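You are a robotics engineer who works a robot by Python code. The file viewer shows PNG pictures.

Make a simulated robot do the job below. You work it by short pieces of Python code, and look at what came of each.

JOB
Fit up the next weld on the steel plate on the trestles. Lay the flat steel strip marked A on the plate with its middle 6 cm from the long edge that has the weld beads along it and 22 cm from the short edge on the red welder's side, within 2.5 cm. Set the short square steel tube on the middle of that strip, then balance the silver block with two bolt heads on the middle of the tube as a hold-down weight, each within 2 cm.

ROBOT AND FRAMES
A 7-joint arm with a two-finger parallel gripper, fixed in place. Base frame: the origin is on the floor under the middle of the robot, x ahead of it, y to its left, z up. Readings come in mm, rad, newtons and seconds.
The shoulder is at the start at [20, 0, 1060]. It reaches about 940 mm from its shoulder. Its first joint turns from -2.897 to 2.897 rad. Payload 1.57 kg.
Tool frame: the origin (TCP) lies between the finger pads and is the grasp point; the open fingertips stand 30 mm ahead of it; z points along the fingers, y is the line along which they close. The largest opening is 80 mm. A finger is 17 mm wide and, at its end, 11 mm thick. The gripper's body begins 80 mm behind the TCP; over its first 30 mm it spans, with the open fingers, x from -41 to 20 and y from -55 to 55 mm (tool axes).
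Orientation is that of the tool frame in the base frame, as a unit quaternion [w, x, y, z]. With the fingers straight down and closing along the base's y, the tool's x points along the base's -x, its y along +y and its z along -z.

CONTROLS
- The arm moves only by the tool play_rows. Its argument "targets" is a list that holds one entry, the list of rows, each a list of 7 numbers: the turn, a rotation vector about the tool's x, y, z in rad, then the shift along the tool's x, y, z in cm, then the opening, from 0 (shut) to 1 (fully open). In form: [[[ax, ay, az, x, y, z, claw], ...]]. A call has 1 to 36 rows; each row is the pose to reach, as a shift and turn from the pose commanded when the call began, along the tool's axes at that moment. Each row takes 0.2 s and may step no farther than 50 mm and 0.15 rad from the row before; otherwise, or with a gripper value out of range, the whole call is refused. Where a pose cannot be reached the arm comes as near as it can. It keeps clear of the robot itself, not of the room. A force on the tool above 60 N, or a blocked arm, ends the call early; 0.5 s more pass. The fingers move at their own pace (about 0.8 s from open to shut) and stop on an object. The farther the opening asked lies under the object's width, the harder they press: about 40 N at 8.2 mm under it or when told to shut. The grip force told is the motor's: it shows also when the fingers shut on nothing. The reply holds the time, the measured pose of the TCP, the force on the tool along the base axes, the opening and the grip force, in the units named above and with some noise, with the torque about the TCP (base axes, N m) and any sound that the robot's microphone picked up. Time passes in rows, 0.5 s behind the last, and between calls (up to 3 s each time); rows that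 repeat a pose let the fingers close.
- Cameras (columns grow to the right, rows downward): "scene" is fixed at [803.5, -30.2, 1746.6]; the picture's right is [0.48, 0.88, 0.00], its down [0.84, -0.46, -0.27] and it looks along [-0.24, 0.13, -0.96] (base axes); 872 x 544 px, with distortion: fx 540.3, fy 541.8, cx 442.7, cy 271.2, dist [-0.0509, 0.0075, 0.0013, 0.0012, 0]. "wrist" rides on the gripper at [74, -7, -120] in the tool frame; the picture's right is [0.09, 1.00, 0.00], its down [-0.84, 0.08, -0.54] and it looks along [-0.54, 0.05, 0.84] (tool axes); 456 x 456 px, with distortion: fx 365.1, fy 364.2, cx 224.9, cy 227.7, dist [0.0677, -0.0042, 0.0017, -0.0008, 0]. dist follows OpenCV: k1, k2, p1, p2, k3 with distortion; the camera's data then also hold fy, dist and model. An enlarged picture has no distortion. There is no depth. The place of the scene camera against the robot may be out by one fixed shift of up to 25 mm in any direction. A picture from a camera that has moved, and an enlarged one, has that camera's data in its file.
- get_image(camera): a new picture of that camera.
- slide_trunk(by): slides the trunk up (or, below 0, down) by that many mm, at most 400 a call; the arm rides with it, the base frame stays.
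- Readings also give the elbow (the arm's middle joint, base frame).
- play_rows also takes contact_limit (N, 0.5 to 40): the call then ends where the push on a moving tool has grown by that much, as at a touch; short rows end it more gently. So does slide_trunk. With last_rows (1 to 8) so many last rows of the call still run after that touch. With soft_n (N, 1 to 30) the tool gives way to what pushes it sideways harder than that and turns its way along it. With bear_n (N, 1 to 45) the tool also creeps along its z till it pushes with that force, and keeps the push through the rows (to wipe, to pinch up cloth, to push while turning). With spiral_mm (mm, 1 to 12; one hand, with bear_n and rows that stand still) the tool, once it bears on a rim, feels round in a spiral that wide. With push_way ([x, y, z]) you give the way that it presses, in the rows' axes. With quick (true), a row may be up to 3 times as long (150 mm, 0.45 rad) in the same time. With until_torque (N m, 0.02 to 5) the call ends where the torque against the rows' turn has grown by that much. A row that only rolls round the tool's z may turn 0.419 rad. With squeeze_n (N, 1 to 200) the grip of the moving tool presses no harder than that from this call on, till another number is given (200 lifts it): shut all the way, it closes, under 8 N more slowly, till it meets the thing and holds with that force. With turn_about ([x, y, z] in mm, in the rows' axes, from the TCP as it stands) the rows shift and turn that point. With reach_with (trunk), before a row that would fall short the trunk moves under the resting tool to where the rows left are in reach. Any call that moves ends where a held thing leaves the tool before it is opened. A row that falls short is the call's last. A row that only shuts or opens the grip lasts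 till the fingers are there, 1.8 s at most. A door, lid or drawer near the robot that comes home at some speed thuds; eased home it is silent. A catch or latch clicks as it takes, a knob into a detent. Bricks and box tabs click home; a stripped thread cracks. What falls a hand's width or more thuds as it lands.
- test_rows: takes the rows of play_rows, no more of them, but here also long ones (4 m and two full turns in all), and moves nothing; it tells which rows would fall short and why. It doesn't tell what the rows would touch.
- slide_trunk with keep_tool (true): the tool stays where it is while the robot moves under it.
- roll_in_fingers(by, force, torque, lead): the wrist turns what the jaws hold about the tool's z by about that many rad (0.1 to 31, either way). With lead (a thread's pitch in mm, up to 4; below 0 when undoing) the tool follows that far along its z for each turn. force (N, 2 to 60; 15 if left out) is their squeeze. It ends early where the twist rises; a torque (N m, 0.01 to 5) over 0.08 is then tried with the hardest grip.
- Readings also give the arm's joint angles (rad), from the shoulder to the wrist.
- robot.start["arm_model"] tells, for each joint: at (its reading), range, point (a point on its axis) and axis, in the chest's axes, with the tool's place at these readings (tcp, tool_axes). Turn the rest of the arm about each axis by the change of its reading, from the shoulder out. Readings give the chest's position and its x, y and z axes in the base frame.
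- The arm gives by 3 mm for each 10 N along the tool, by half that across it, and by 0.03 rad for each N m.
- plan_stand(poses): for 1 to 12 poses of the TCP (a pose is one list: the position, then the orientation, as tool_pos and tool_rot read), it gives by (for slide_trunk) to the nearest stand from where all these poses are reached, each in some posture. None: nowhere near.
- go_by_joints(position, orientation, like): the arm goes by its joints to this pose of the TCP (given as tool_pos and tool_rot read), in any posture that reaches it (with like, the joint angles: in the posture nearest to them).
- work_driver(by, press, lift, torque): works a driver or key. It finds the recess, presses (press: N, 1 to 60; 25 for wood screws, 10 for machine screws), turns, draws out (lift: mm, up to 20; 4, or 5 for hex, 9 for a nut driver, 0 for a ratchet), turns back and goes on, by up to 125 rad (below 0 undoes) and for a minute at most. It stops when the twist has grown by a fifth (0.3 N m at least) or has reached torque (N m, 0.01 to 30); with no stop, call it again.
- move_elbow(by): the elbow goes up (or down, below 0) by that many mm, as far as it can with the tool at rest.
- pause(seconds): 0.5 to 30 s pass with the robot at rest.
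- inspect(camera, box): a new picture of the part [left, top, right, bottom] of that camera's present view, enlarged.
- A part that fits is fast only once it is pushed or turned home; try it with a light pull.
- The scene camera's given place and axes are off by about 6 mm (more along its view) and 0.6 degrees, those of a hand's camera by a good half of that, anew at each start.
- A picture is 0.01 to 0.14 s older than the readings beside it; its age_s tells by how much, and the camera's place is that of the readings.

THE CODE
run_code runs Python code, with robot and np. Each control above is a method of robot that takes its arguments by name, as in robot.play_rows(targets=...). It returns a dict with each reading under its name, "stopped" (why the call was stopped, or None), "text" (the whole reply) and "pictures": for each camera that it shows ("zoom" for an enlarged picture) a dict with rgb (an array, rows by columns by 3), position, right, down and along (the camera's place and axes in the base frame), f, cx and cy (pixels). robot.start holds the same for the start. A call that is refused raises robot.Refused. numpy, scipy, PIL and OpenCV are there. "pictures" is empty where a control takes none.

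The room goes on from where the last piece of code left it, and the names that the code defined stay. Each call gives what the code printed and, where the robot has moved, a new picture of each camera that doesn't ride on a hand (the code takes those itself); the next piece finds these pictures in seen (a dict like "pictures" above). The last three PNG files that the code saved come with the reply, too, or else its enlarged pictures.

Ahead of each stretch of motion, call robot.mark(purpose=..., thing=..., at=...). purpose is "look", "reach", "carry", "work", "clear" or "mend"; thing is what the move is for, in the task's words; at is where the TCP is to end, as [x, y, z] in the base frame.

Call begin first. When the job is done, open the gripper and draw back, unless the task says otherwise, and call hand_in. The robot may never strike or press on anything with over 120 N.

Request:
begin()

```text
The code runs in /workdir/runs/start0.
t: 0.0
tool_pos: [498.3, 127.2, 1118.2]
tool_rot: [0.001, -0.001, 1.0, 0.0]
ft_force: [0.1, -0.4, -0.3]
wrist_torque: [0.02, 0.02, -0.02]
grip_width: 80.2
finger_force: 0.0
joint angles: [-0.319, 0.316, -0.077, 1.492, 0.024, 1.333, 0.239]
elbow: [160.7, 43.8, 1390.3]
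trunk travel left (down, up): [-75.0, 40.0]
chest position: [0.5, -0.3, 1059.7]
chest axes: [[1.0, 0.0004, 0.0], [-0.0004, 1.0, 0.0], [0.0, 0.0, 1.0]]
at 0 s; pictures: scene
```

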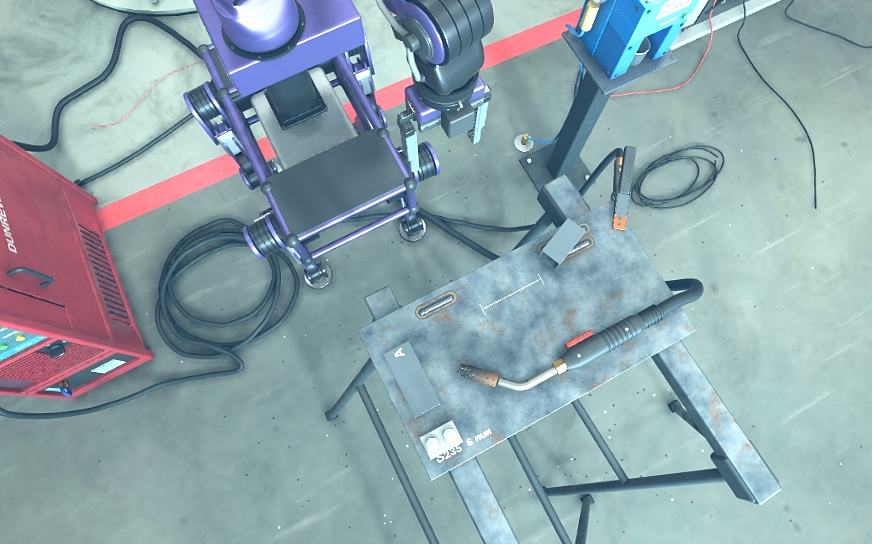

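```python
from PIL import Image
print(robot.start.keys())
print(robot.start['arm_model'])
sc=robot.start['pictures']['scene']
print({k:v for k,v in sc.items() if k!='rgb'})
w=robot.get_image(camera='wrist')
print(w['text'])
W0=w['pictures']['wrist']
print({k:v for k,v in W0.items() if k!='rgb'})
Image.fromarray(W0['rgb']).resize((912,912),Image.LANCZOS).save('w0.png')
z=robot.inspect(camera='scene',box=[340,160,720,500])
Z0=z['pictures']['zoom']
print({k:v for k,v in Z0.items() if k!='rgb'},Z0['rgb'].shape)
Image.fromarray(Z0['rgb']).save('z0.png')
```

```text
dict_keys(['stopped', 'text', 't', 'tool_pos', 'tool_rot', 'ft_force', 'wrist_torque', 'grip_width', 'finger_force', 'joint angles', 'elbow', 'trunk travel left (down, up)', 'chest position', 'chest axes', 'pictures', 'arm_model'])
{'at': [-0.3187, 0.31643, -0.07697, 1.49295, 0.02461, 1.33326, 0.23911], 'range': [[-2.86234, 2.86234], [-1.46608, 2.05949], [-2.56563, 2.56563], [0.03491, 2.56563], [-2.86234, 2.86234], [-2.00713, 2.00713], [-3.00197, 3.00197]], 'point': [[20.0, 0.0, -150.0], [20.0, 0.0, 0.0], [51.9, 10.5, 102.6], [159.6, 43.1, 331.0], [273.4, 71.9, 339.6], [498.1, 126.8, 283.6], [498.1, 126.8, 213.6]], 'axis': [[0.0, 0.0, -1.0], [-0.3133, 0.9497, 0.0], [0.2954, 0.0975, 0.9504], [-0.243, 0.9697, -0.0239], [0.9441, 0.2307, -0.2353], [-0.2374, 0.9714, 0.0], [-0.0001, 0.0, -1.0]], 'slides': [False, False, False, False, False, False, False], 'tcp': [498.1, 126.8, 58.6], 'tool_axes': [[-1.0, -0.0005, 0.0001], [-0.0005, 1.0, 0.0], [-0.0001, 0.0, -1.0]]}
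{'position': array([ 803.5,  -30.2, 1746.6]), 'right': array([0.4801, 0.8772, 0.    ]), 'down': array([ 0.8438, -0.4618, -0.2735]), 'along': array([-0.24  ,  0.1313, -0.9619]), 'f': 540.3, 'cx': 442.7, 'cy': 271.2, 'fy': 541.8, 'dist': array([-0.0509,  0.0075,  0.0013,  0.0012,  0.    ]), 'model': 'radial', 'age_s': 0.089}
taken
{'position': array([ 424. ,  119.7, 1239.4]), 'right': array([-9.310e-02,  9.957e-01,  2.000e-04]), 'down': array([0.8358, 0.0781, 0.5434]), 'along': array([ 0.5411,  0.0507, -0.8394]), 'f': 365.1, 'cx': 224.9, 'cy': 227.7, 'fy': 364.2, 'dist': array([ 0.0677, -0.0042,  0.0017, -0.0008,  0.    ]), 'model': 'radial', 'age_s': 0.022}
{'position': array([ 803.5,  -30.2, 1746.6]), 'right': array([0.4801, 0.8772, 0.    ]), 'down': array([ 0.8438, -0.4618, -0.2735]), 'along': array([-0.24  ,  0.1313, -0.9619]), 'f': 853.2, 'cx': 294.9, 'cy': 177.9, 'age_s': 0.089} (545, 872, 3)
at 0 s; pictures: w0.png, z0.png
```

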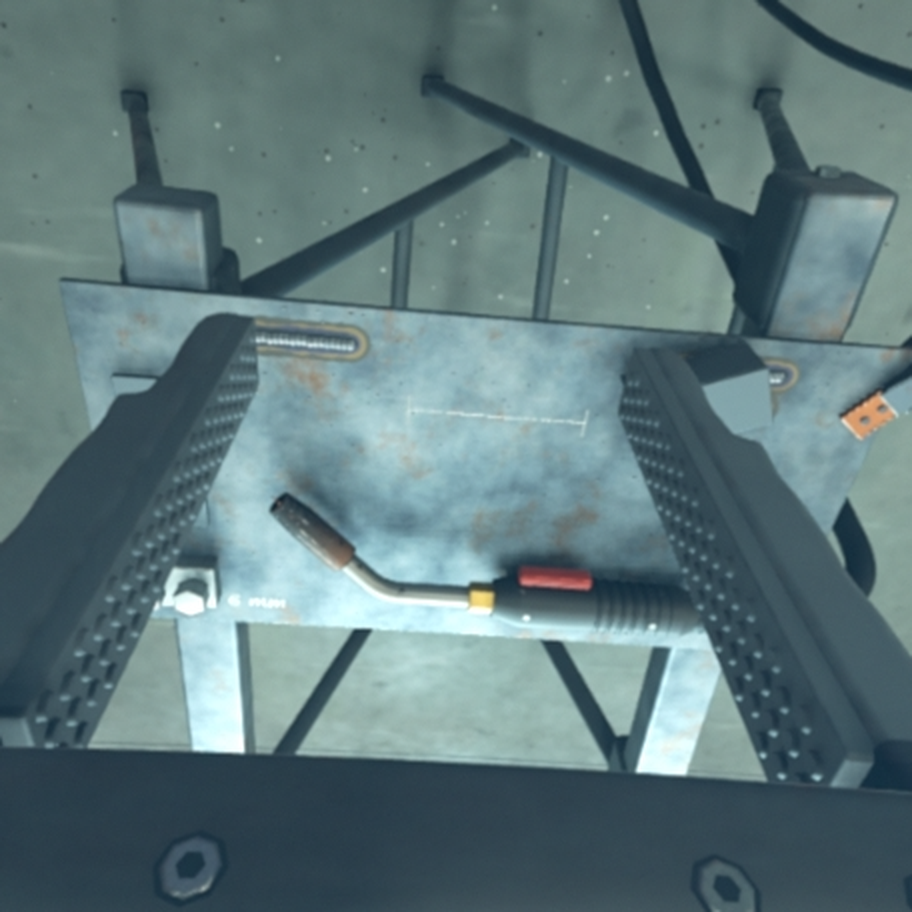

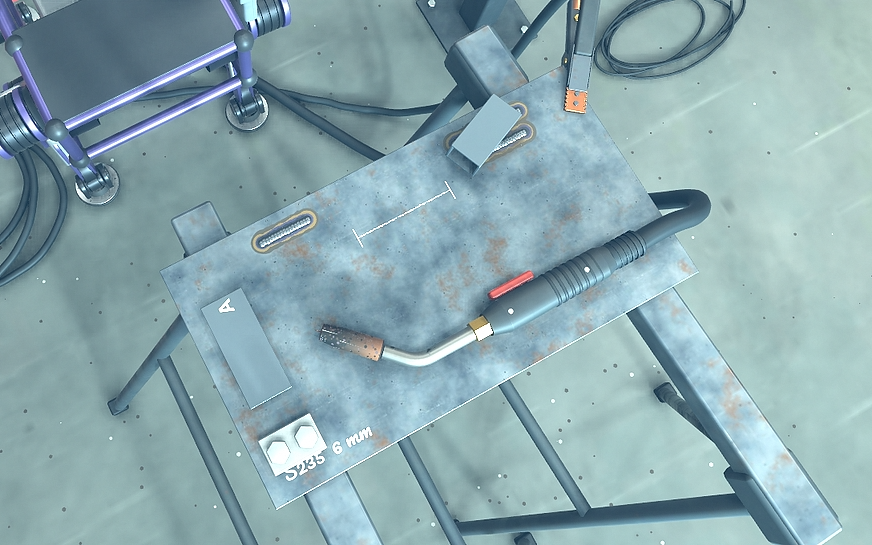

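```python
def zoom(cam,box,name=None):
    z=robot.inspect(camera=cam,box=box)['pictures']['zoom']
    if name: Image.fromarray(z['rgb']).save(name)
    return z
Z1=zoom('scene',[350,315,510,415],'z1.png')
Z2=zoom('scene',[380,395,525,485],'z2.png')
Z3=zoom('scene',[505,190,650,280],'z3.png')
for z in (Z1,Z2,Z3): print({k:v for k,v in z.items() if k!='rgb'},z['rgb'].shape)
```

```text
{'position': array([ 803.5,  -30.2, 1746.6]), 'right': array([0.4801, 0.8772, 0.    ]), 'down': array([ 0.8438, -0.4618, -0.2735]), 'along': array([-0.24  ,  0.1313, -0.9619]), 'f': 2932.0, 'cx': 505.7, 'cy': -236.9, 'age_s': 0.089} (545, 872, 3)
{'position': array([ 803.5,  -30.2, 1746.6]), 'right': array([0.4801, 0.8772, 0.    ]), 'down': array([ 0.8438, -0.4618, -0.2735]), 'along': array([-0.24  ,  0.1313, -0.9619]), 'f': 3223.8, 'cx': 377.9, 'cy': -737.2, 'age_s': 0.089} (545, 872, 3)
{'position': array([ 803.5,  -30.2, 1746.6]), 'right': array([0.4801, 0.8772, 0.    ]), 'down': array([ 0.8438, -0.4618, -0.2735]), 'along': array([-0.24  ,  0.1313, -0.9619]), 'f': 3214.4, 'cx': -370.8, 'cy': 489.5, 'age_s': 0.089} (545, 872, 3)
at 0 s; pictures: z1.png, z2.png, z3.png
```

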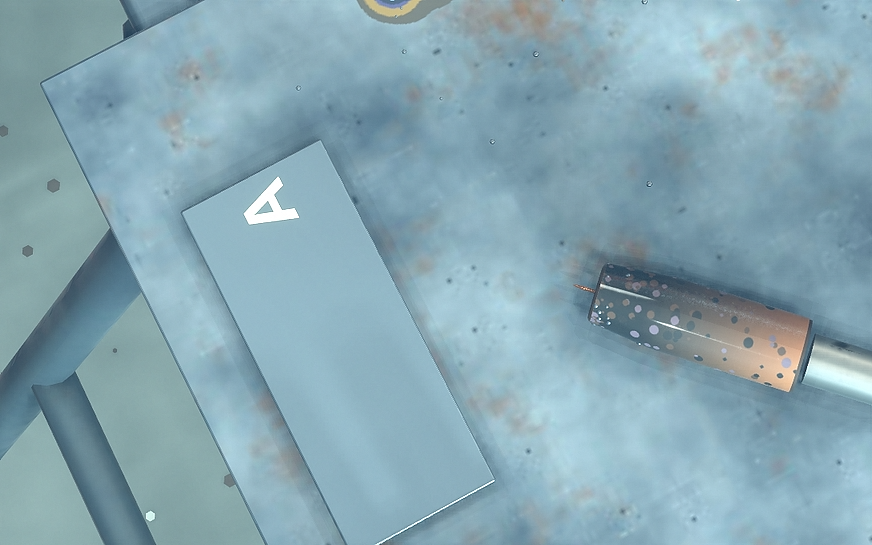

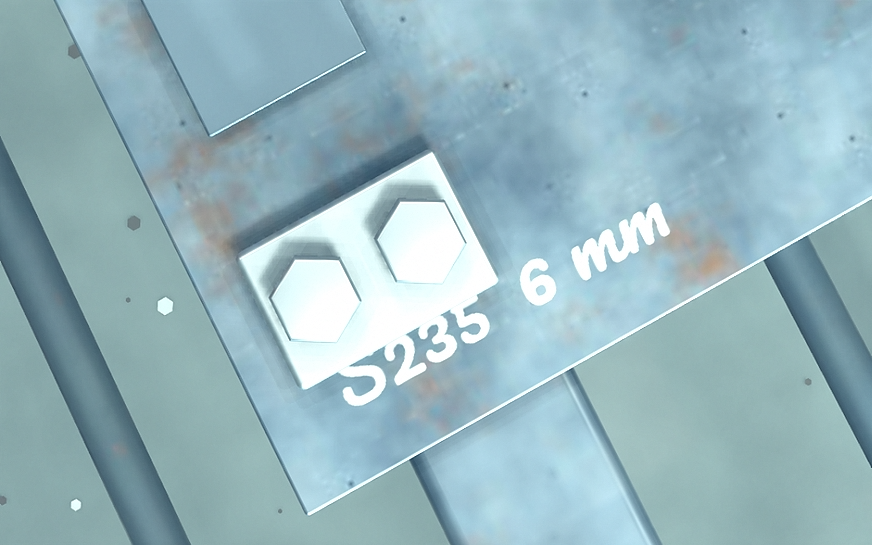

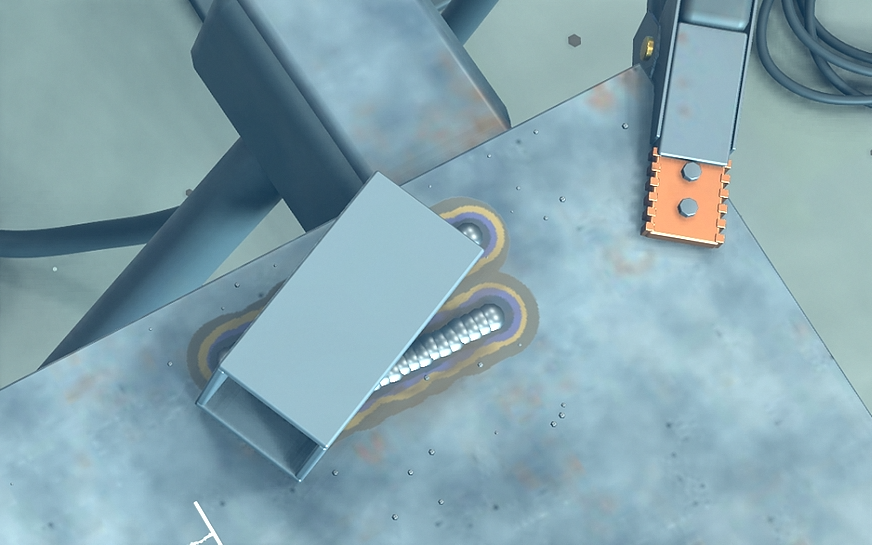

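```python
Z4=zoom('scene',[600,270,745,360],'z4.png')
Z5=zoom('scene',[410,250,555,340],'z5.png')
ZW1=zoom('wrist',[20,125,220,325],'zw1.png')
for z in (Z4,Z5,ZW1): print({k:v for k,v in z.items() if k!='rgb'},z['rgb'].shape)
```

```text
{'position': array([ 803.5,  -30.2, 1746.6]), 'right': array([0.4801, 0.8772, 0.    ]), 'down': array([ 0.8438, -0.4618, -0.2735]), 'along': array([-0.24  ,  0.1313, -0.9619]), 'f': 3164.2, 'cx': -924.5, 'cy': 14.1, 'age_s': 0.089} (545, 872, 3)
{'position': array([ 803.5,  -30.2, 1746.6]), 'right': array([0.4801, 0.8772, 0.    ]), 'down': array([ 0.8438, -0.4618, -0.2735]), 'along': array([-0.24  ,  0.1313, -0.9619]), 'f': 3244.8, 'cx': 196.3, 'cy': 129.7, 'age_s': 0.089} (545, 872, 3)
{'position': array([ 424. ,  119.7, 1239.4]), 'right': array([-9.310e-02,  9.957e-01,  2.000e-04]), 'down': array([0.8358, 0.0781, 0.5434]), 'along': array([ 0.5411,  0.0507, -0.8394]), 'f': 834.5, 'cx': 462.7, 'cy': 234.2, 'age_s': 0.022} (456, 456, 3)
at 0 s; pictures: z4.png, z5.png, zw1.png
```

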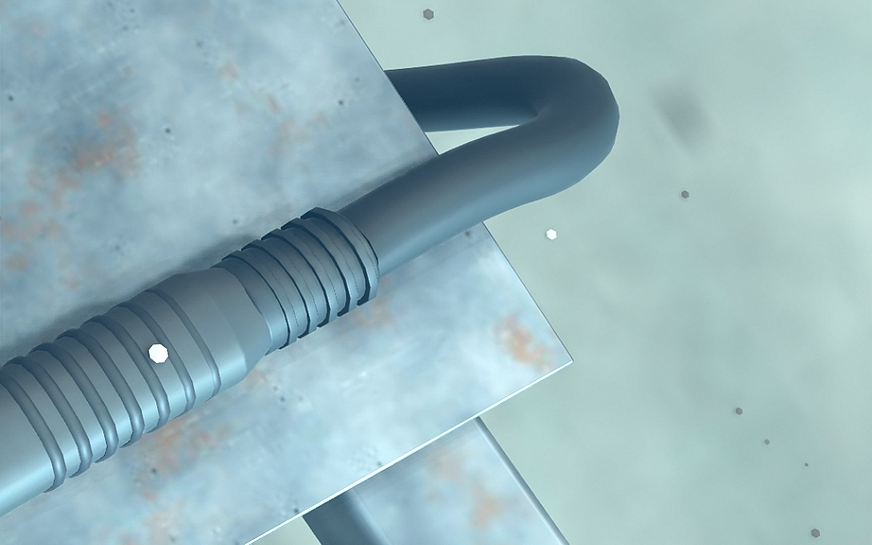

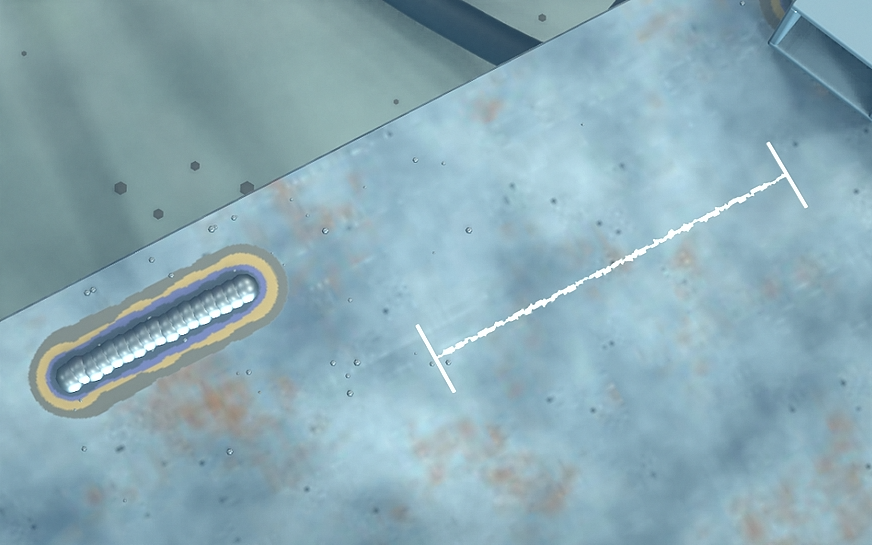

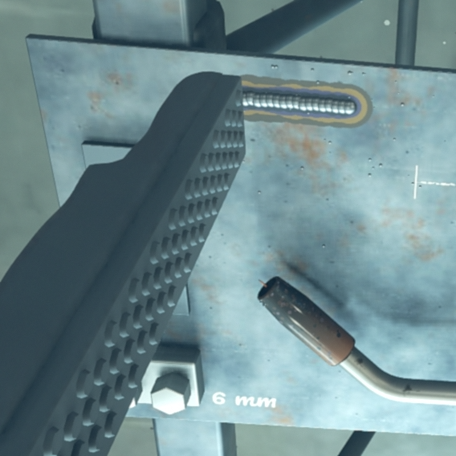

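```python
ZW2=zoom('wrist',[180,150,320,290],'zw2.png')
ZW3=zoom('wrist',[326,140,456,270],'zw3.png')
ZW4=zoom('wrist',[60,240,160,340],'zw4.png')
for z in (ZW2,ZW3,ZW4): print({k:v for k,v in z.items() if k!='rgb'},z['rgb'].shape)
```

```text
{'position': array([ 424. ,  119.7, 1239.4]), 'right': array([-9.310e-02,  9.957e-01,  2.000e-04]), 'down': array([0.8358, 0.0781, 0.5434]), 'along': array([ 0.5411,  0.0507, -0.8394]), 'f': 1189.5, 'cx': 146.6, 'cy': 253.0, 'age_s': 0.022} (456, 456, 3)
{'position': array([ 424. ,  119.7, 1239.4]), 'right': array([-9.310e-02,  9.957e-01,  2.000e-04]), 'down': array([0.8358, 0.0781, 0.5434]), 'along': array([ 0.5411,  0.0507, -0.8394]), 'f': 1286.1, 'cx': -340.6, 'cy': 307.5, 'age_s': 0.022} (456, 456, 3)
{'position': array([ 424. ,  119.7, 1239.4]), 'right': array([-9.310e-02,  9.957e-01,  2.000e-04]), 'down': array([0.8358, 0.0781, 0.5434]), 'along': array([ 0.5411,  0.0507, -0.8394]), 'f': 1674.4, 'cx': 748.0, 'cy': -55.3, 'age_s': 0.022} (456, 456, 3)
at 0 s; pictures: zw2.png, zw3.png, zw4.png
```

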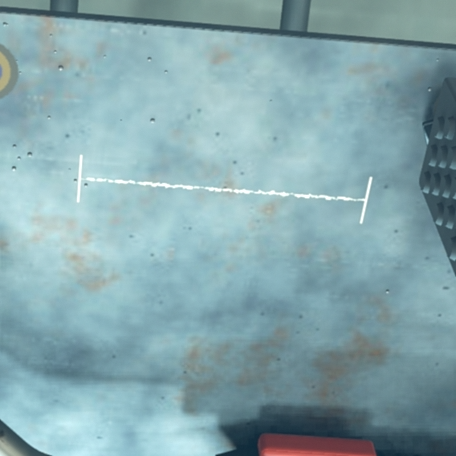

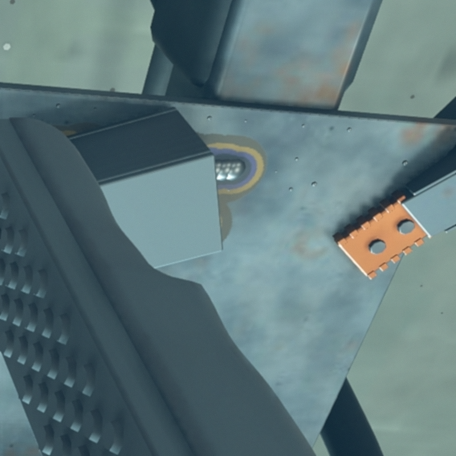

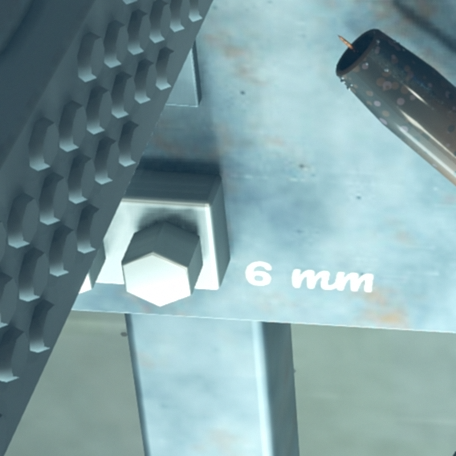

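```python
import cv2
np.set_printoptions(precision=1,suppress=True)
def ray(p,u,v):
    if 'dist' in p and p['dist'] is not None:
        K=np.array([[p['f'],0,p['cx']],[0,p.get('fy',p['f']),p['cy']],[0,0,1]])
        x,y=cv2.undistortPoints(np.array([[[u,v]]],float),K,np.array(p['dist'],float))[0,0]
    else:
        x=(u-p['cx'])/p['f']; y=(v-p['cy'])/p['f']
    d=np.array(p['along'])+x*np.array(p['right'])+y*np.array(p['down'])
    return np.array(p['position'],float),d/np.linalg.norm(d)
def tri(*obs):
    A=np.zeros((3,3));b=np.zeros(3);R=[]
    for o in obs:
        c,d=ray(*o);M=np.eye(3)-np.outer(d,d);A+=M;b+=M@c;R.append((c,M))
    X=np.linalg.solve(A,b)
    return X,[round(float(np.linalg.norm(M@(X-c))),1) for c,M in R]
def onz(p,u,v,z):
    c,d=ray(p,u,v);return c+d*(z-c[2])/d[2]
pairs={
'corner':((Z1,41,83),(ZW1,26,36)),
'chalkL':((Z5,436,358),(ZW2,80,178.5)),
'chalkLa':((Z5,418,325),(ZW2,81,155)),
'chalkLb':((Z5,454,392),(ZW2,78.5,202)),
'chalkR':((Z5,787,175),(ZW2,366.5,200)),
'chalkRa':((Z5,768.5,143),(ZW2,371,177.5)),
'chalkRb':((Z5,806,207),(ZW2,361.5,223)),
'strip c1':((Z1,182,212),(ZW1,83,146)),
'strip c3':((Z2,366,51),(ZW4,199,106)),
'tube1':((Z3,378,171),(ZW3,214,155)),
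'tube2':((Z3,483,251),(ZW3,221,251)),
'bolt1':((Z3,691,172),(ZW3,406,227)),
'bolt2':((Z3,688,208),(ZW3,377,247)),
'wire':((Z1,575,286),(ZW4,339,36)),
'blk':((Z2,431,151),(ZW4,211,204)),
'blk2':((Z2,498,282),(ZW4,219,289)),
'hex':((Z2,421,240),(ZW4,158,279)),
'spat':((Z5,469,230),(ZW2,152.5,120)),
'spat2':((Z3,562,199),(ZW3,297,159)),
}
for k,v in pairs.items(): print(k,*tri(*v))
```

```text
corner [593.2 -86.9 824.5] [3.2, 3.2]
chalkL [664.7 119.8 816.5] [5.1, 5.1]
chalkLa [653.7 119.8 817.1] [5.4, 5.4]
chalkLb [676.  119.7 816.1] [4.9, 4.9]
chalkR [667.  240.2 810.1] [5.3, 5.3]
chalkRa [655.9 240.1 810.6] [5.6, 5.6]
chalkRb [678.1 240.1 810.3] [5.2, 5.2]
strip c1 [652.1 -65.8 828.4] [2.9, 2.9]
strip c3 [770.5 -19.5 822.7] [3.1, 3.1]
tube1 [600.3 332.3 843.4] [5.6, 5.6]
tube2 [636.9 346.5 843.7] [5.1, 5.1]
bolt1 [639.4 434.3 806.4] [4.5, 4.5]
bolt2 [648.9 426.5 806.8] [4.6, 4.6]
wire [731.5  29.  832.8] [4.1, 4.1]
blk [802.9 -16.3 831.8] [2.6, 2.6]
blk2 [841.6 -16.9 831. ] [2.6, 2.6]
hex [821.6 -30.1 848.1] [2.7, 2.7]
spat [636.  147.2 815.8] [5.6, 5.6]
spat2 [624.5 398.9 785.6] [8.7, 8.7]
at 0 s; pictures: none, as the robot has not moved
```

```python
ZG=zoom('scene',[380,85,525,185],'zg.png')
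def proj(p,X):
    d=np.array(X,float)-p['position']
    x=d@p['right']/(d@p['along']);y=d@p['down']/(d@p['along'])
    if 'dist' in p:
        k1,k2,p1,p2,k3=p['dist'];r=x*x+y*y
        s=1+k1*r+k2*r*r
        x,y=x*s+2*p1*x*y+p2*(r+2*x*x),y*s+p1*(r+2*y*y)+2*p2*x*y
    return np.array([p['cx']+p['f']*x,p['cy']+p.get('fy',p['f'])*y])
for dy in (-51,-40,40,51):
    for dx in (-8.5,8.5):
        X=[498.3+dx,127.2+dy,1088.2]
        print(dx,dy,proj(ZG,X),proj(W0,X)*2)
print({k:v for k,v in ZG.items() if k!='rgb'})
ZF1=zoom('wrist',[80,140,156,216],'zf1.png')
ZF2=zoom('wrist',[295,155,371,231],'zf2.png')
for dy in (-51,-40,40,51):
    for dx in (-8.5,8.5):
        X=[498.3+dx,127.2+dy,1088.2]
        print(dx,dy,proj(ZF1 if dy<0 else ZF2,X))
```

```text
-8.5 -51 [152.2 470.2] [222.4 315.5]
8.5 -51 [184.  525.3] [228.3 384.8]
-8.5 -40 [191.5 450.8] [273.9 320.2]
8.5 -40 [223.4 505.7] [276.8 388.8]
-8.5 40 [472.4 312.4] [632.7 351.4]
8.5 40 [505.4 365.7] [616.2 416.7]
-8.5 51 [510.4 293.6] [681.2 355.4]
8.5 51 [543.6 346.7] [662.  420.3]
{'position': array([ 803.5,  -30.2, 1746.6]), 'right': array([0.5, 0.9, 0. ]), 'down': array([ 0.8, -0.5, -0.3]), 'along': array([-0.2,  0.1, -1. ]), 'f': 2911.7, 'cx': 383.0, 'cy': 1009.2, 'age_s': 0.089}
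-8.5 -51 [187.1 107.5]
8.5 -51 [203.3 314.4]
-8.5 -40 [339.  120.7]
8.5 -40 [347.  326.1]
-8.5 40 [130.5 124.2]
8.5 40 [ 81.7 319.8]
-8.5 51 [273.9 136.7]
8.5 51 [217.7 330.9]
at 0 s; pictures: zg.png, zf1.png, zf2.png
```

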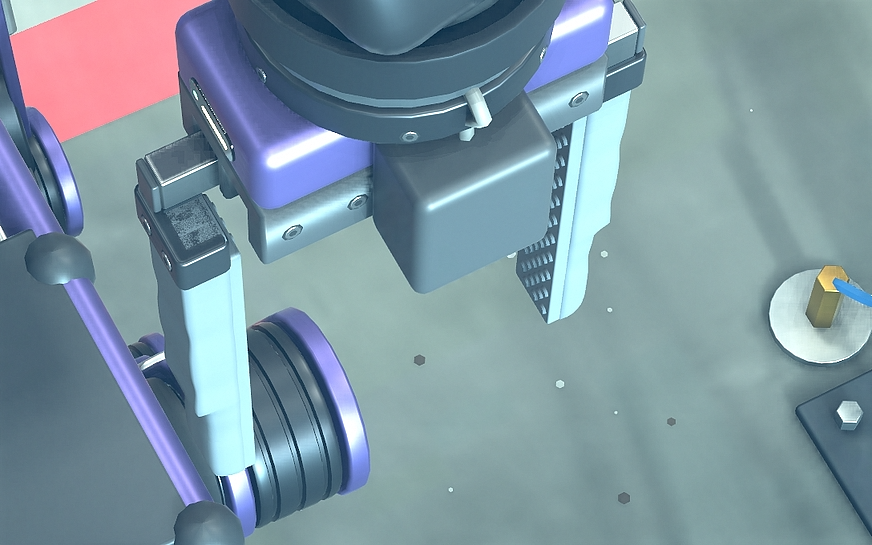

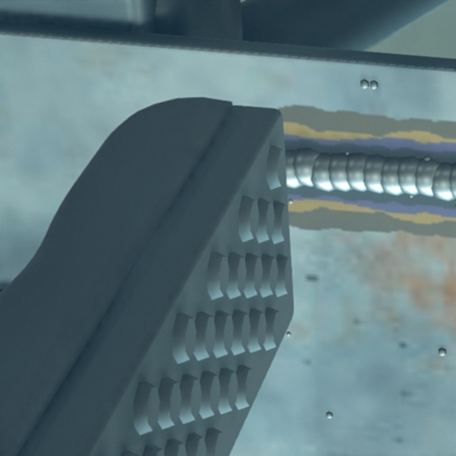

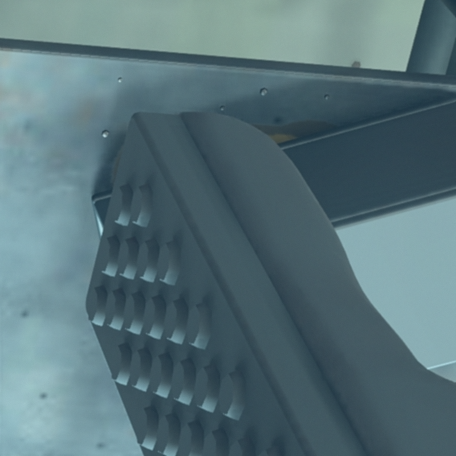

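```python
from scipy.optimize import least_squares
from scipy.spatial.transform import Rotation as Rot
def isw(p): return abs(p['position'][2]-1746.6)>1
def toolR(q): return Rot.from_quat([q[1],q[2],q[3],q[0]]).as_matrix()
R0=toolR(robot.start['tool_rot'])
for p in (W0,ZW1,ZW2,ZW3,ZW4,ZF1,ZF2): p['R']=R0
def corr(p,th):
    q={k:v for k,v in p.items() if k!='rgb'}
    if isw(p):
        t=p['R']@th[6:9]; R=Rot.from_rotvec(p['R']@th[9:12]).as_matrix()
    else:
        t=th[0:3]; R=Rot.from_rotvec(th[3:6]).as_matrix()
    q['position']=p['position']+t
    for k in ('right','down','along'): q[k]=R@p[k]
    return q
plane={k:list(pairs[k]) for k in ['corner','chalkL','chalkLa','chalkLb','chalkR','chalkRa','chalkRb','spat']}
plane['spat2']=[(Z3,562,199),(ZW3,314,184)]
plane['spat3']=[(Z3,545,218),(ZW3,291,188)]
plane['spat4']=[(Z3,625,126),(ZW3,405,163)]
plane['spat5']=[(Z3,518,188),(ZW3,297,159)]
plane['six']=[(Z2,538,282),(ZW4,258,274)]
free={k:list(pairs[k]) for k in ['strip c1','strip c3','tube1','tube2','bolt1','bolt2','wire','blk','blk2','hex']}
known=[ # (dx, side, obs)
(-1,-1,(ZF1,282,109)),(1,-1,(ZF1,294,312)),(-1,1,(ZF2,135,113)),(1,1,(ZF2,85,308)),
(1,1,(ZG,548,323)),(-1,1,(ZG,517,270)),(1,-1,(ZG,254,466))]
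extra=[]
def solve():
    pk=list(plane);fk=list(free)
    x0=[0]*12+[815,2.0,8.5]
    for k in pk: x0+=list(tri(*plane[k])[0][:2])
    for k in fk: x0+=list(tri(*free[k])[0])
    def res(x):
        th=x[:12];zp=x[12];r=[]
        r+=list(th[:3]/13)+list(th[3:6]/0.007)+list(th[6:9]/2.5)+list(th[9:12]/0.004)+[(x[13]-2)/1.5,(x[14]-8.5)/0.7]
        i=15
        def e(o,X,s=0.0005):
            return list((proj(corr(o[0],th),X)-np.array(o[1:]))/o[0]['f']/(s*(2 if isw(o[0]) else 1)))
        for k in pk:
            X=[x[i],x[i+1],zp];i+=2
            for o in plane[k]: r+=e(o,X)
        for k in fk:
            X=x[i:i+3];i+=3
            for o in free[k]: r+=e(o,X,0.0008)
        for dx,sd,o in known:
            r+=e(o,[498.2+dx*x[14],127.0+sd*(40+x[13]),1088.4],0.0012)
        for f in extra: r+=f(x,e)
        return np.array(r)
    s=least_squares(res,np.array(x0,float),x_scale='jac',loss='soft_l1',f_scale=2)
    x=s.x;P={};i=15
    for k in pk: P[k]=np.array([x[i],x[i+1],x[12]]);i+=2
    for k in fk: P[k]=x[i:i+3];i+=3
    cov=np.linalg.inv(s.jac.T@s.jac)
    return x,P,s,np.sqrt(np.diag(cov))
x,P,s,sd=solve()
TH=x[:12];ZP=x[12]
print(x[:3],np.degrees(x[3:6]),x[6:9],np.degrees(x[9:12]),x[12:15],sd[12],sd[15:17]);print(s.fun)
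for k,v in P.items(): print(k,v)
def S(p,u,v,z): return onz(corr(p,TH),u,v,z)
C=[S(Z1,41,83,ZP),S(Z3,641,64,ZP),S(Z4,571,361,ZP),S(Z2,309,513,ZP)]
print(C,[np.linalg.norm(C[i]-C[i-1]) for i in range(4)])
```

```text
[  9.6 -10.9   2.8] [0.1 0.  0.9] [-1.5  1.9  0.6] [-0.1  0.1  0.2] [803.3   1.8   8.4] 4.6150636482424074 [2. 3.]
[ 0.7 -0.8  0.2  0.3  0.   2.2 -0.6  0.8  0.2 -0.2  0.5  0.9 -0.1 -0.2
 -0.3 -0.5  0.   0.6 -0.   0.2  0.1 -0.1 -0.3  0.4  0.5 -0.2  0.2 -0.
 -0.2 -0.1  0.1 -0.4 -0.3  0.3 -0.1  0.1  0.1  0.   0.2 -0.3 -0.3  0.1
 -0.1  0.1  0.1 -0.1 -0.   0.1  0.1 -0.  -0.2 -0.3 -0.   0.4 -0.1  0.1
  0.1 -0.   0.  -0.  -0.  -0.  -0.3  0.4  0.6 -0.5  0.6  0.  -0.5 -0.2
  0.1 -0.  -0.1 -0.1 -0.   0.   0.   0.   0.1 -0.1 -0.1 -0.   0.1 -0.1
 -0.1 -0.   0.  -0.  -0.  -0.  -0.2  0.   0.2  0.1  0.5 -0.1 -0.5 -0.2
  0.2 -0.  -0.2 -0.1  0.1 -0.  -0.1 -0.   0.  -0.2 -0.   0.3 -0.  -0.
  0.4  0.   0.   0.4 -0.1  0.6 -0.1 -0.4]
corner [599.8 -98.2 803.3]
chalkL [670.5 116.3 803.3]
chalkLa [659.3 116.2 803.3]
chalkLb [681.9 116.1 803.3]
chalkR [670.4 237.6 803.3]
chalkRa [659.3 237.6 803.3]
chalkRb [681.7 237.6 803.3]
spat [640.7 144.  803.3]
spat2 [627.4 389.9 803.3]
spat3 [630.1 381.8 803.3]
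spat4 [615.8 420.8 803.3]
spat5 [617.8 379.7 803.3]
six [858.2 -12.8 803.3]
strip c1 [660.3 -75.3 809.5]
strip c3 [780.2 -25.9 807.9]
tube1 [601.5 327.7 842.5]
tube2 [638.1 342.2 842.6]
bolt1 [639.6 428.1 808.9]
bolt2 [649.3 420.8 808.6]
wire [739.9  23.6 818.7]
blk [813.1 -22.4 818. ]
blk2 [852.3 -22.7 817.8]
hex [832.3 -36.4 834.9]
[array([600. , -98.1, 803.3]), array([600.1, 436.8, 803.3]), array([881.2, 434.7, 803.3]), array([881.9, -97.2, 803.3])] [np.float64(281.92586835112155), np.float64(534.9113505906603), np.float64(281.1250605235903), np.float64(531.8693830212073)]
at 0 s; pictures: none, as the robot has not moved
```

```python
def rect(pts):
    pts=np.array(pts);c=pts.mean(0)
    e=[pts[(i+1)%4]-pts[i] for i in range(4)]
    print('centre',c,'edges',[round(float(np.linalg.norm(v)),1) for v in e],'angles',[round(float(np.degrees(np.arctan2(v[1],v[0]))),1) for v in e]);print(pts)
    return c
strip=rect([S(Z1,182,212,ZP+5.5),S(Z1,321,140,ZP+5.5),S(Z2,366,51,ZP+5.5),S(Z2,210,135,ZP+5.5)])
tube=rect([S(Z3,378,171,842.5),S(Z3,483,251,842.5),S(Z3,326,447,842.5),S(Z3,220,368,842.5)])
print('tube bottom',S(Z3,196,404,ZP),S(Z3,299,481,ZP))
blk=rect([S(Z2,431,151,818),S(Z2,498,282,818),S(Z2,304,388,818),S(Z2,239,257,818)])
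print('hex',S(Z2,421,240,835),S(Z2,316,300,835),S(Z2,376,235,835),S(Z2,466,243,835))
print('bead',S(Z5,60,380,ZP),S(Z5,258,285,ZP))
print('beads r',S(Z3,503,313,ZP),S(Z3,380,380,ZP),S(Z3,482,230,ZP),S(Z3,212,358,ZP))
print('nozzle',S(Z1,600,290,820),S(Z1,800,355,820),S(Z0,420,360,820),S(Z0,482,327,825),S(Z0,510,283,825))
print('welder',S(sc,60,290,600))
def Rtool(yaw=0,tilt=0):
    # yaw about base z (deg), tilt: fingers lean towards the yawed +x
    Rd=np.array([[-1,0,0],[0,1,0],[0,0,-1.]])
    return Rot.from_euler('z',yaw,degrees=True).as_matrix()@Rot.from_euler('y',-tilt,degrees=True).as_matrix()@Rd
def quat(R):
    q=Rot.from_matrix(R).as_quat();return [float(q[3]),float(q[0]),float(q[1]),float(q[2])]
def row(p0,Ra,p,R,g):
    return [float(v) for v in (*Rot.from_matrix(Ra.T@R).as_rotvec(),*(Ra.T@(np.array(p)-p0)/10),g)]
p0=np.array(robot.start['tool_pos'])
for nm,p,R in [('strip',[720,-50,835],Rtool()),('strip up',[720,-50,900],Rtool()),('put',[660,122,835],Rtool(-90)),('tube',[657,298,840],Rtool(-68)),('tube up',[657,298,930],Rtool(-68))]+[('blk%d'%t,[820,-52,830],Rtool(0,t)) for t in (20,25,30,35,40)]+[('blkup%d'%t,[820,-52,900],Rtool(0,t)) for t in (25,30,35,40)]:
    print(nm,robot.test_rows(targets=[[row(p0,R0,p,R,1)]])['text'])
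```

```text
centre [720.  -50.8 808.8] edges [49.7, 120.2, 49.6, 120.2] angles [89.9, -0.0, -90.2, -179.9]
[[659.8 -75.7 808.8]
 [659.9 -26.  808.8]
 [780.2 -26.  808.8]
 [780.  -75.6 808.8]]
centre [635.3 298.  842.5] edges [39.4, 79.7, 38.7, 80.7] angles [21.5, -67.4, -157.0, 113.1]
[[601.4 327.7 842.5]
 [638.1 342.1 842.5]
 [668.7 268.6 842.5]
 [633.1 253.4 842.5]]
tube bottom [631.9 253.7 803.3] [667.9 269.  803.3]
centre [832.5 -52.8 818. ] edges [39.3, 60.0, 38.7, 60.2] angles [-0.1, -90.4, -179.8, 90.2]
[[812.9 -22.7 818. ]
 [852.2 -22.8 818. ]
 [851.8 -82.8 818. ]
 [813.1 -82.9 818. ]]
hex [832.2 -36.4 835. ] [832.7 -68.8 835. ] [825.3 -46.6 835. ] [838.6 -26.  835. ]
bead [624.1  14.3 803.3] [626.   79.9 803.3]
beads r [650.8 353.3 803.3] [651.7 308.  803.3] [624.4 362.1 803.3] [621.3 265.7 803.3]
nozzle [744.7  29.9 820. ] [791.4  75.6 820. ] [820.1 107.8 820. ] [821.  183.3 825. ] [794.6 235.  825. ]
welder [ 160.2 -668.4  600. ]
strip every row is in reach
strip up every row is in reach
put every row is in reach
tube every row is in reach
tube up every row is in reach
blk20 would fall short: row 1 (row 1: the arm is stretched; short by 20.0 mm and 0.017 rad; no clear posture reaches the last pose from here; it does with the tool turned by [0.0, -0.524, 0.0] rad about the base axes; with reach_with the robot looks for a place from which the rows are in reach)
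blk25 every row is in reach
blk30 every row is in reach
blk35 every row is in reach
blk40 every row is in reach
blkup25 every row is in reach
blkup30 every row is in reach
blkup35 every row is in reach
blkup40 every row is in reach
at 0 s; pictures: scene
```

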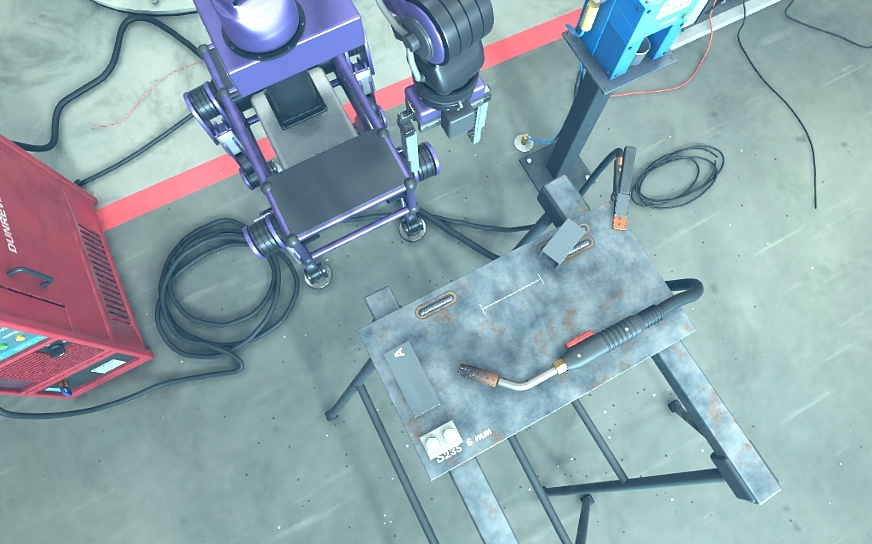

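```python
from scipy.spatial.transform import Slerp
cmd={'p':np.array(robot.start['tool_pos'],float),'R':R0.copy(),'g':1.0}
def brief(r):
    print({k:r[k] for k in ('t','stopped','tool_pos','tool_rot','ft_force','wrist_torque','grip_width','finger_force','joint angles','trunk travel left (down, up)') if k in r})
def bez(ctrl,t):
    c=[np.array(v,float) for v in ctrl]
    while len(c)>1: c=[(1-t)*a+t*b for a,b in zip(c[:-1],c[1:])]
    return c[0]
def mkpath(ctrl,R1,g1=None,step=38,astep=0.12,rwin=(0,1),gwin=(0,1),nmin=3):
    ctrl=[cmd['p']]+list(ctrl);Ra=cmd['R'];g0=cmd['g'];g1=g0 if g1 is None else g1
    sl=Slerp([0,1],Rot.from_matrix([Ra,R1]))
    ts=np.linspace(0,1,400);pts=np.array([bez(ctrl,t) for t in ts])
    L=np.r_[0,np.cumsum(np.linalg.norm(np.diff(pts,axis=0),axis=1))]
    win=lambda s,w: float(np.clip((s-w[0])/(w[1]-w[0]),0,1))
    for n in range(nmin,37):
        out=[]
        for i in range(1,n+1):
            u=i/n;s=0.25*u+0.75*(0.5-0.5*np.cos(np.pi*u))
            p=np.array([np.interp(s*L[-1],L,pts[:,k]) for k in range(3)])
            a=win(s,rwin)
            out.append((p,sl(a).as_matrix(),g0+(g1-g0)*win(s,gwin)))
        prev=[(cmd['p'],Ra,g0)]+out[:-1]
        if all(np.linalg.norm(a[0]-b[0])<=step and Rot.from_matrix(a[1].T@b[1]).magnitude()<=astep for a,b in zip(out,prev)): return out
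    raise Exception('too long')
def rows_of(path): return [row(cmd['p'],cmd['R'],p,R,float(g)) for p,R,g in path]
def play(path,**kw):
    r=robot.play_rows(targets=[rows_of(path)],**kw)
    if r['stopped'] is None: cmd.update(p=np.array(path[-1][0],float),R=path[-1][1],g=path[-1][2])
    else:
        cmd.update(p=np.array(r['tool_pos'],float),R=path[-1][1],g=path[-1][2]);print('STOP',r['text'])
    brief(r);return r
def wrist(r,name=None):
    p=robot.get_image(camera='wrist')['pictures']['wrist'];p['R']=toolR(r['tool_rot'])
    if name: Image.fromarray(p['rgb']).resize((912,912),Image.LANCZOS).save(name)
    return p
path=mkpath([[700,-38,1010],[718,-51,895]],Rtool(),0.9)
print(len(path),robot.test_rows(targets=[rows_of(path)])['text'])
robot.mark(purpose='reach',thing='flat steel strip marked A',at=[720,-51,834])
r=play(path)
W1=wrist(r,'w1.png');print(W1['position'])
```

```text
14 every row is in reach
{'t': 3.5, 'stopped': None, 'tool_pos': [716.6, -53.6, 892.8], 'tool_rot': [-0.002, -0.001, 1.0, 0.001], 'ft_force': [0.7, -0.3, -0.2], 'wrist_torque': [0.01, -0.02, 0.01], 'grip_width': 71.8, 'finger_force': 0.0, 'joint angles': [0.051, 1.206, -0.093, 0.572, 0.089, 1.37, -0.105], 'trunk travel left (down, up)': [-75.0, 40.0]}
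[ 643.9  -60.1 1014.2]
at 3 s; pictures: scene, w1.png
```

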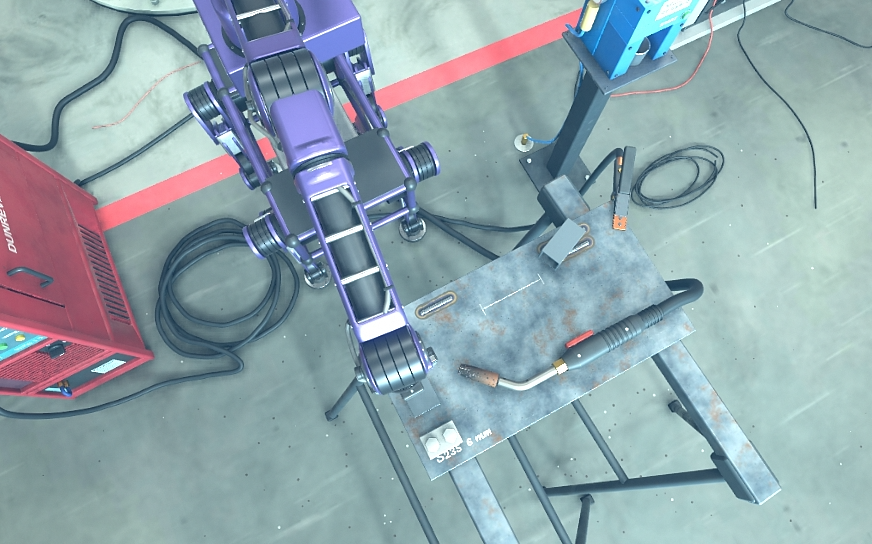

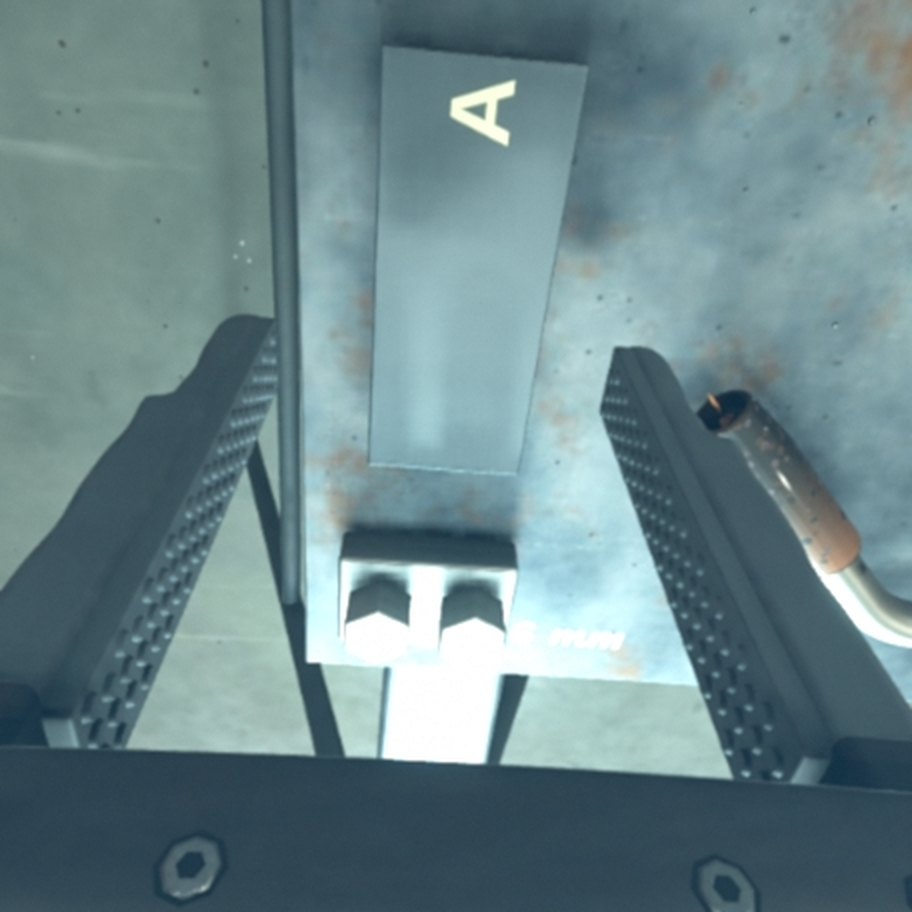

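```python
g=robot.get_image(camera='wrist');print(g['text'],g.keys(),g['pictures']['wrist']['position'])
def wz(box,name,r):
    z=zoom('wrist',box,name);z['R']=toolR(r['tool_rot']);print({k:z[k] for k in ('position','f','cx','cy')});return z
A1=wz([180,0,310,130],'a1.png',r)
A2=wz([140,215,270,345],'a2.png',r)
A3=wz([300,0,456,156],'a3.png',r)
for k in ('strip c1','strip c3','blk','blk2','six'):
    print(k,proj(corr(A1,TH),P[k]),proj(corr(A2,TH),P[k]))
```

```text
taken dict_keys(['stopped', 'text', 'taken', 'pictures']) [ 643.9  -60.1 1014.2]
{'position': array([ 643.9,  -60.1, 1014.2]), 'f': 1288.5, 'cx': 157.5, 'cy': 793.9}
{'position': array([ 643.9,  -60.1, 1014.2]), 'f': 1284.5, 'cx': 297.3, 'cy': 45.3}
{'position': array([ 643.9,  -60.1, 1014.2]), 'f': 1090.3, 'cx': -218.2, 'cy': 665.8}
strip c1 [21.  89.6] [ 161.3 -656.9]
strip c3 [258.1 823.6] [397.6  74.9]
blk [257.1 990.1] [396.6 240.9]
blk2 [ 231.8 1127.9] [371.4 378.3]
six [ 268.5 1100.4] [408.  350.9]
at 3 s; pictures: a1.png, a2.png, a3.png
```

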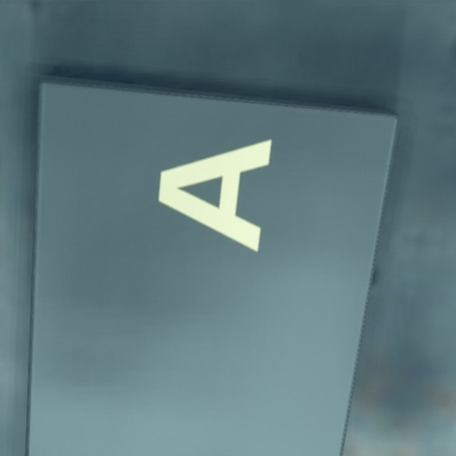

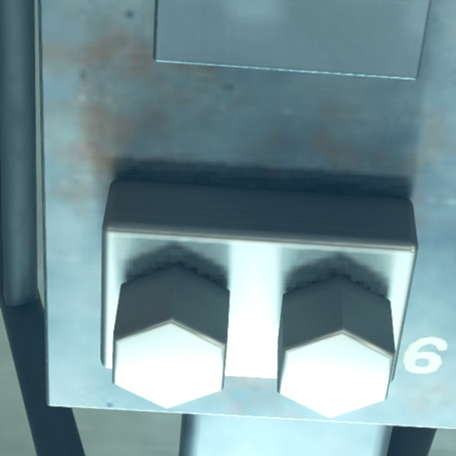

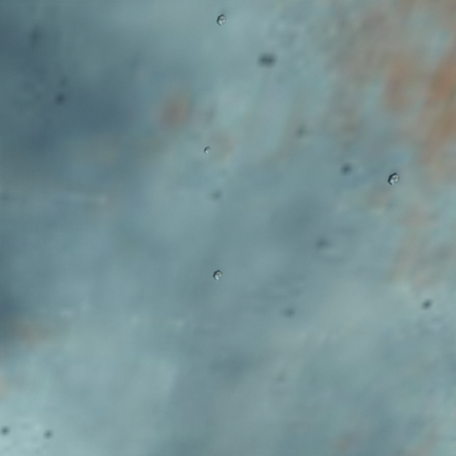

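```python
free['strip c1'].append((A1,40,83));free['strip c3'].append((A2,416,78))
free['strip c2']=[(Z1,321,140),(A1,396,118)]
free['strip c4']=[(Z2,210,135),(A2,155,60)]
free['blk'].append((A2,417,249));free['blk4']=[(Z2,239,257),(A2,106,230)]
free['hex'].append((A2,335,372));free['hex2']=[(Z2,316,300),(A2,169,363)]
free['wire'].append((W1,710/2,395/2))
plane['six'].append((A2,426,356))
plane['c4']=[(Z2,309,513),(A2,48,405)]
plane['s6']=[(Z1,492,142),(A3,217,275)]
plane['s7']=[(Z1,536,54),(A3,394,179)]
plane['s8']=[(Z1,441,98),(A3,207,150)]
plane['s9']=[(Z1,404,52),(A3,221,20)]
for k in ('s6','s7','s8','s9'): print(k,proj(corr(A3,TH),S(*plane[k][0],ZP)))
x,P,s,sd=solve()
TH=x[:12];ZP=x[12]
print(x[:3],np.degrees(x[3:6]),x[6:9],np.degrees(x[9:12]),x[12:15],sd[12],sd[15:17]);print(s.fun)
for k,v in P.items(): print(k,v)
```

```text
s6 [191.8 274.6]
s7 [365.5 179.5]
s8 [181.2 150.5]
s9 [192.2  23.2]
[  6.5 -10.1  -4.2] [ 0.3 -0.   1.1] [-1.6  1.3  1.8] [-0.2 -0.   0. ] [807.7   1.6   8.3] 1.402438589144452 [0.7 0.6]
[ 0.5 -0.8 -0.3  0.7 -0.   2.6 -0.6  0.5  0.7 -0.8 -0.2  0.  -0.3 -0.2
 -0.4 -0.9 -0.1  1.  -0.1  0.1  0.1 -0.  -0.4  0.3  0.5 -0.1  0.2 -0.1
 -0.2 -0.   0.1 -0.4 -0.3  0.3 -0.1  0.1  0.1  0.   0.2 -0.3 -0.3  0.1
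 -0.2  0.   0.2  0.1 -0.1  0.1  0.1 -0.  -0.2 -0.3 -0.   0.4 -0.1  0.1
  0.1  0.  -0.  -0.   0.   0.   0.3  0.   1.1 -0.9 -0.7  0.1 -0.8  0.
  0.4  0.3  0.3  0.1 -0.1 -0.1  0.3  0.2 -0.  -0.1  0.2  0.4  0.  -0.2
  0.4  0.1 -0.1 -0.1 -0.   0.4 -0.9 -0.5  0.4  0.1  0.   0.  -0.2 -0.3
  0.1  0.1 -0.   0.   0.   0.   0.1 -0.1 -0.2 -0.   0.1 -0.1 -0.1 -0.
  0.  -0.  -0.1 -0.   0.1 -0.7  0.4  0.4 -0.4  0.   0.8 -0.3 -0.5  0.1
 -0.3 -0.1  0.2 -0.  -0.2 -0.1 -0.1  0.2 -0.1 -0.6  0.2  0.2 -0.2  0.3
  0.1 -0.1 -0.   0.   0.   0.  -0.2  0.1  0.1  0.  -0.   0.   0.   0.
  0.1 -0.5 -0.   0.   0.   0.2  0.2  0.2  0.1  0.6 -0.1  0.7 -0.4 -0.4]
corner [599.8 -94.5 807.7]
chalkL [669.1 117.5 807.7]
chalkLa [658.  117.4 807.7]
chalkLb [680.4 117.4 807.7]
chalkR [668.7 237.5 807.7]
chalkRa [657.7 237.5 807.7]
chalkRb [679.9 237.5 807.7]
spat [639.6 144.8 807.7]
spat2 [625.7 388.2 807.7]
spat3 [628.4 380.2 807.7]
spat4 [614.1 418.7 807.7]
spat5 [616.2 378.  807.7]
six [855.   -9.2 807.7]
c4 [878.6 -93.2 807.7]
s6 [684.4  25.2 807.7]
s7 [665.8  51.  807.7]
s8 [664.4  17.2 807.7]
s9 [645.5  13.6 807.7]
strip c1 [659.6 -72.4 813.2]
strip c3 [778.  -22.8 812. ]
tube1 [600.2 326.5 846.2]
tube2 [636.4 341.  846.5]
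bolt1 [637.7 426.  813.3]
bolt2 [647.3 418.8 813. ]
wire [737.6  26.4 823.7]
blk [810.4 -18.9 823. ]
blk2 [849.3 -19.3 822.4]
hex [829.5 -33.2 838.4]
strip c2 [659.3 -23.3 812. ]
strip c4 [778.  -71.8 812.6]
blk4 [810.7 -79.  823.5]
hex2 [830.  -65.  838.2]
at 3 s; pictures: none, as the robot has not moved
```

```python
cmd['p']=np.array([717.2,-53.3,893.2]);cmd['R']=Rtool()
tx,ty=718.7,-47.6
path=[(np.array([717.7,-51.3,885]),Rtool(),0.9),(np.array([718.4,-48.8,872]),Rtool(),0.9),(np.array([tx,ty,858]),Rtool(),0.9),(np.array([tx,ty,848]),Rtool(),0.9),(np.array([tx,ty,843]),Rtool(),0.9)]
path+=[(np.array([tx,ty,z]),Rtool(),0.9) for z in (841,839.8,838.6,837.4,836.2,835)]
r=play(path,contact_limit=3)
W2=wrist(r,'w2.png');print(W2['position'])
```

```text
{'t': 7.1, 'stopped': None, 'tool_pos': [716.6, -46.8, 837.9], 'tool_rot': [-0.002, -0.001, 1.0, 0.0], 'ft_force': [-0.1, -0.3, -0.4], 'wrist_torque': [0.0, 0.0, 0.04], 'grip_width': 71.8, 'finger_force': 0.2, 'joint angles': [0.042, 1.279, -0.089, 0.588, 0.089, 1.281, -0.096], 'trunk travel left (down, up)': [-75.0, 40.0]}
[645.4 -52.7 959.1]
at 7 s; pictures: scene, w2.png
```

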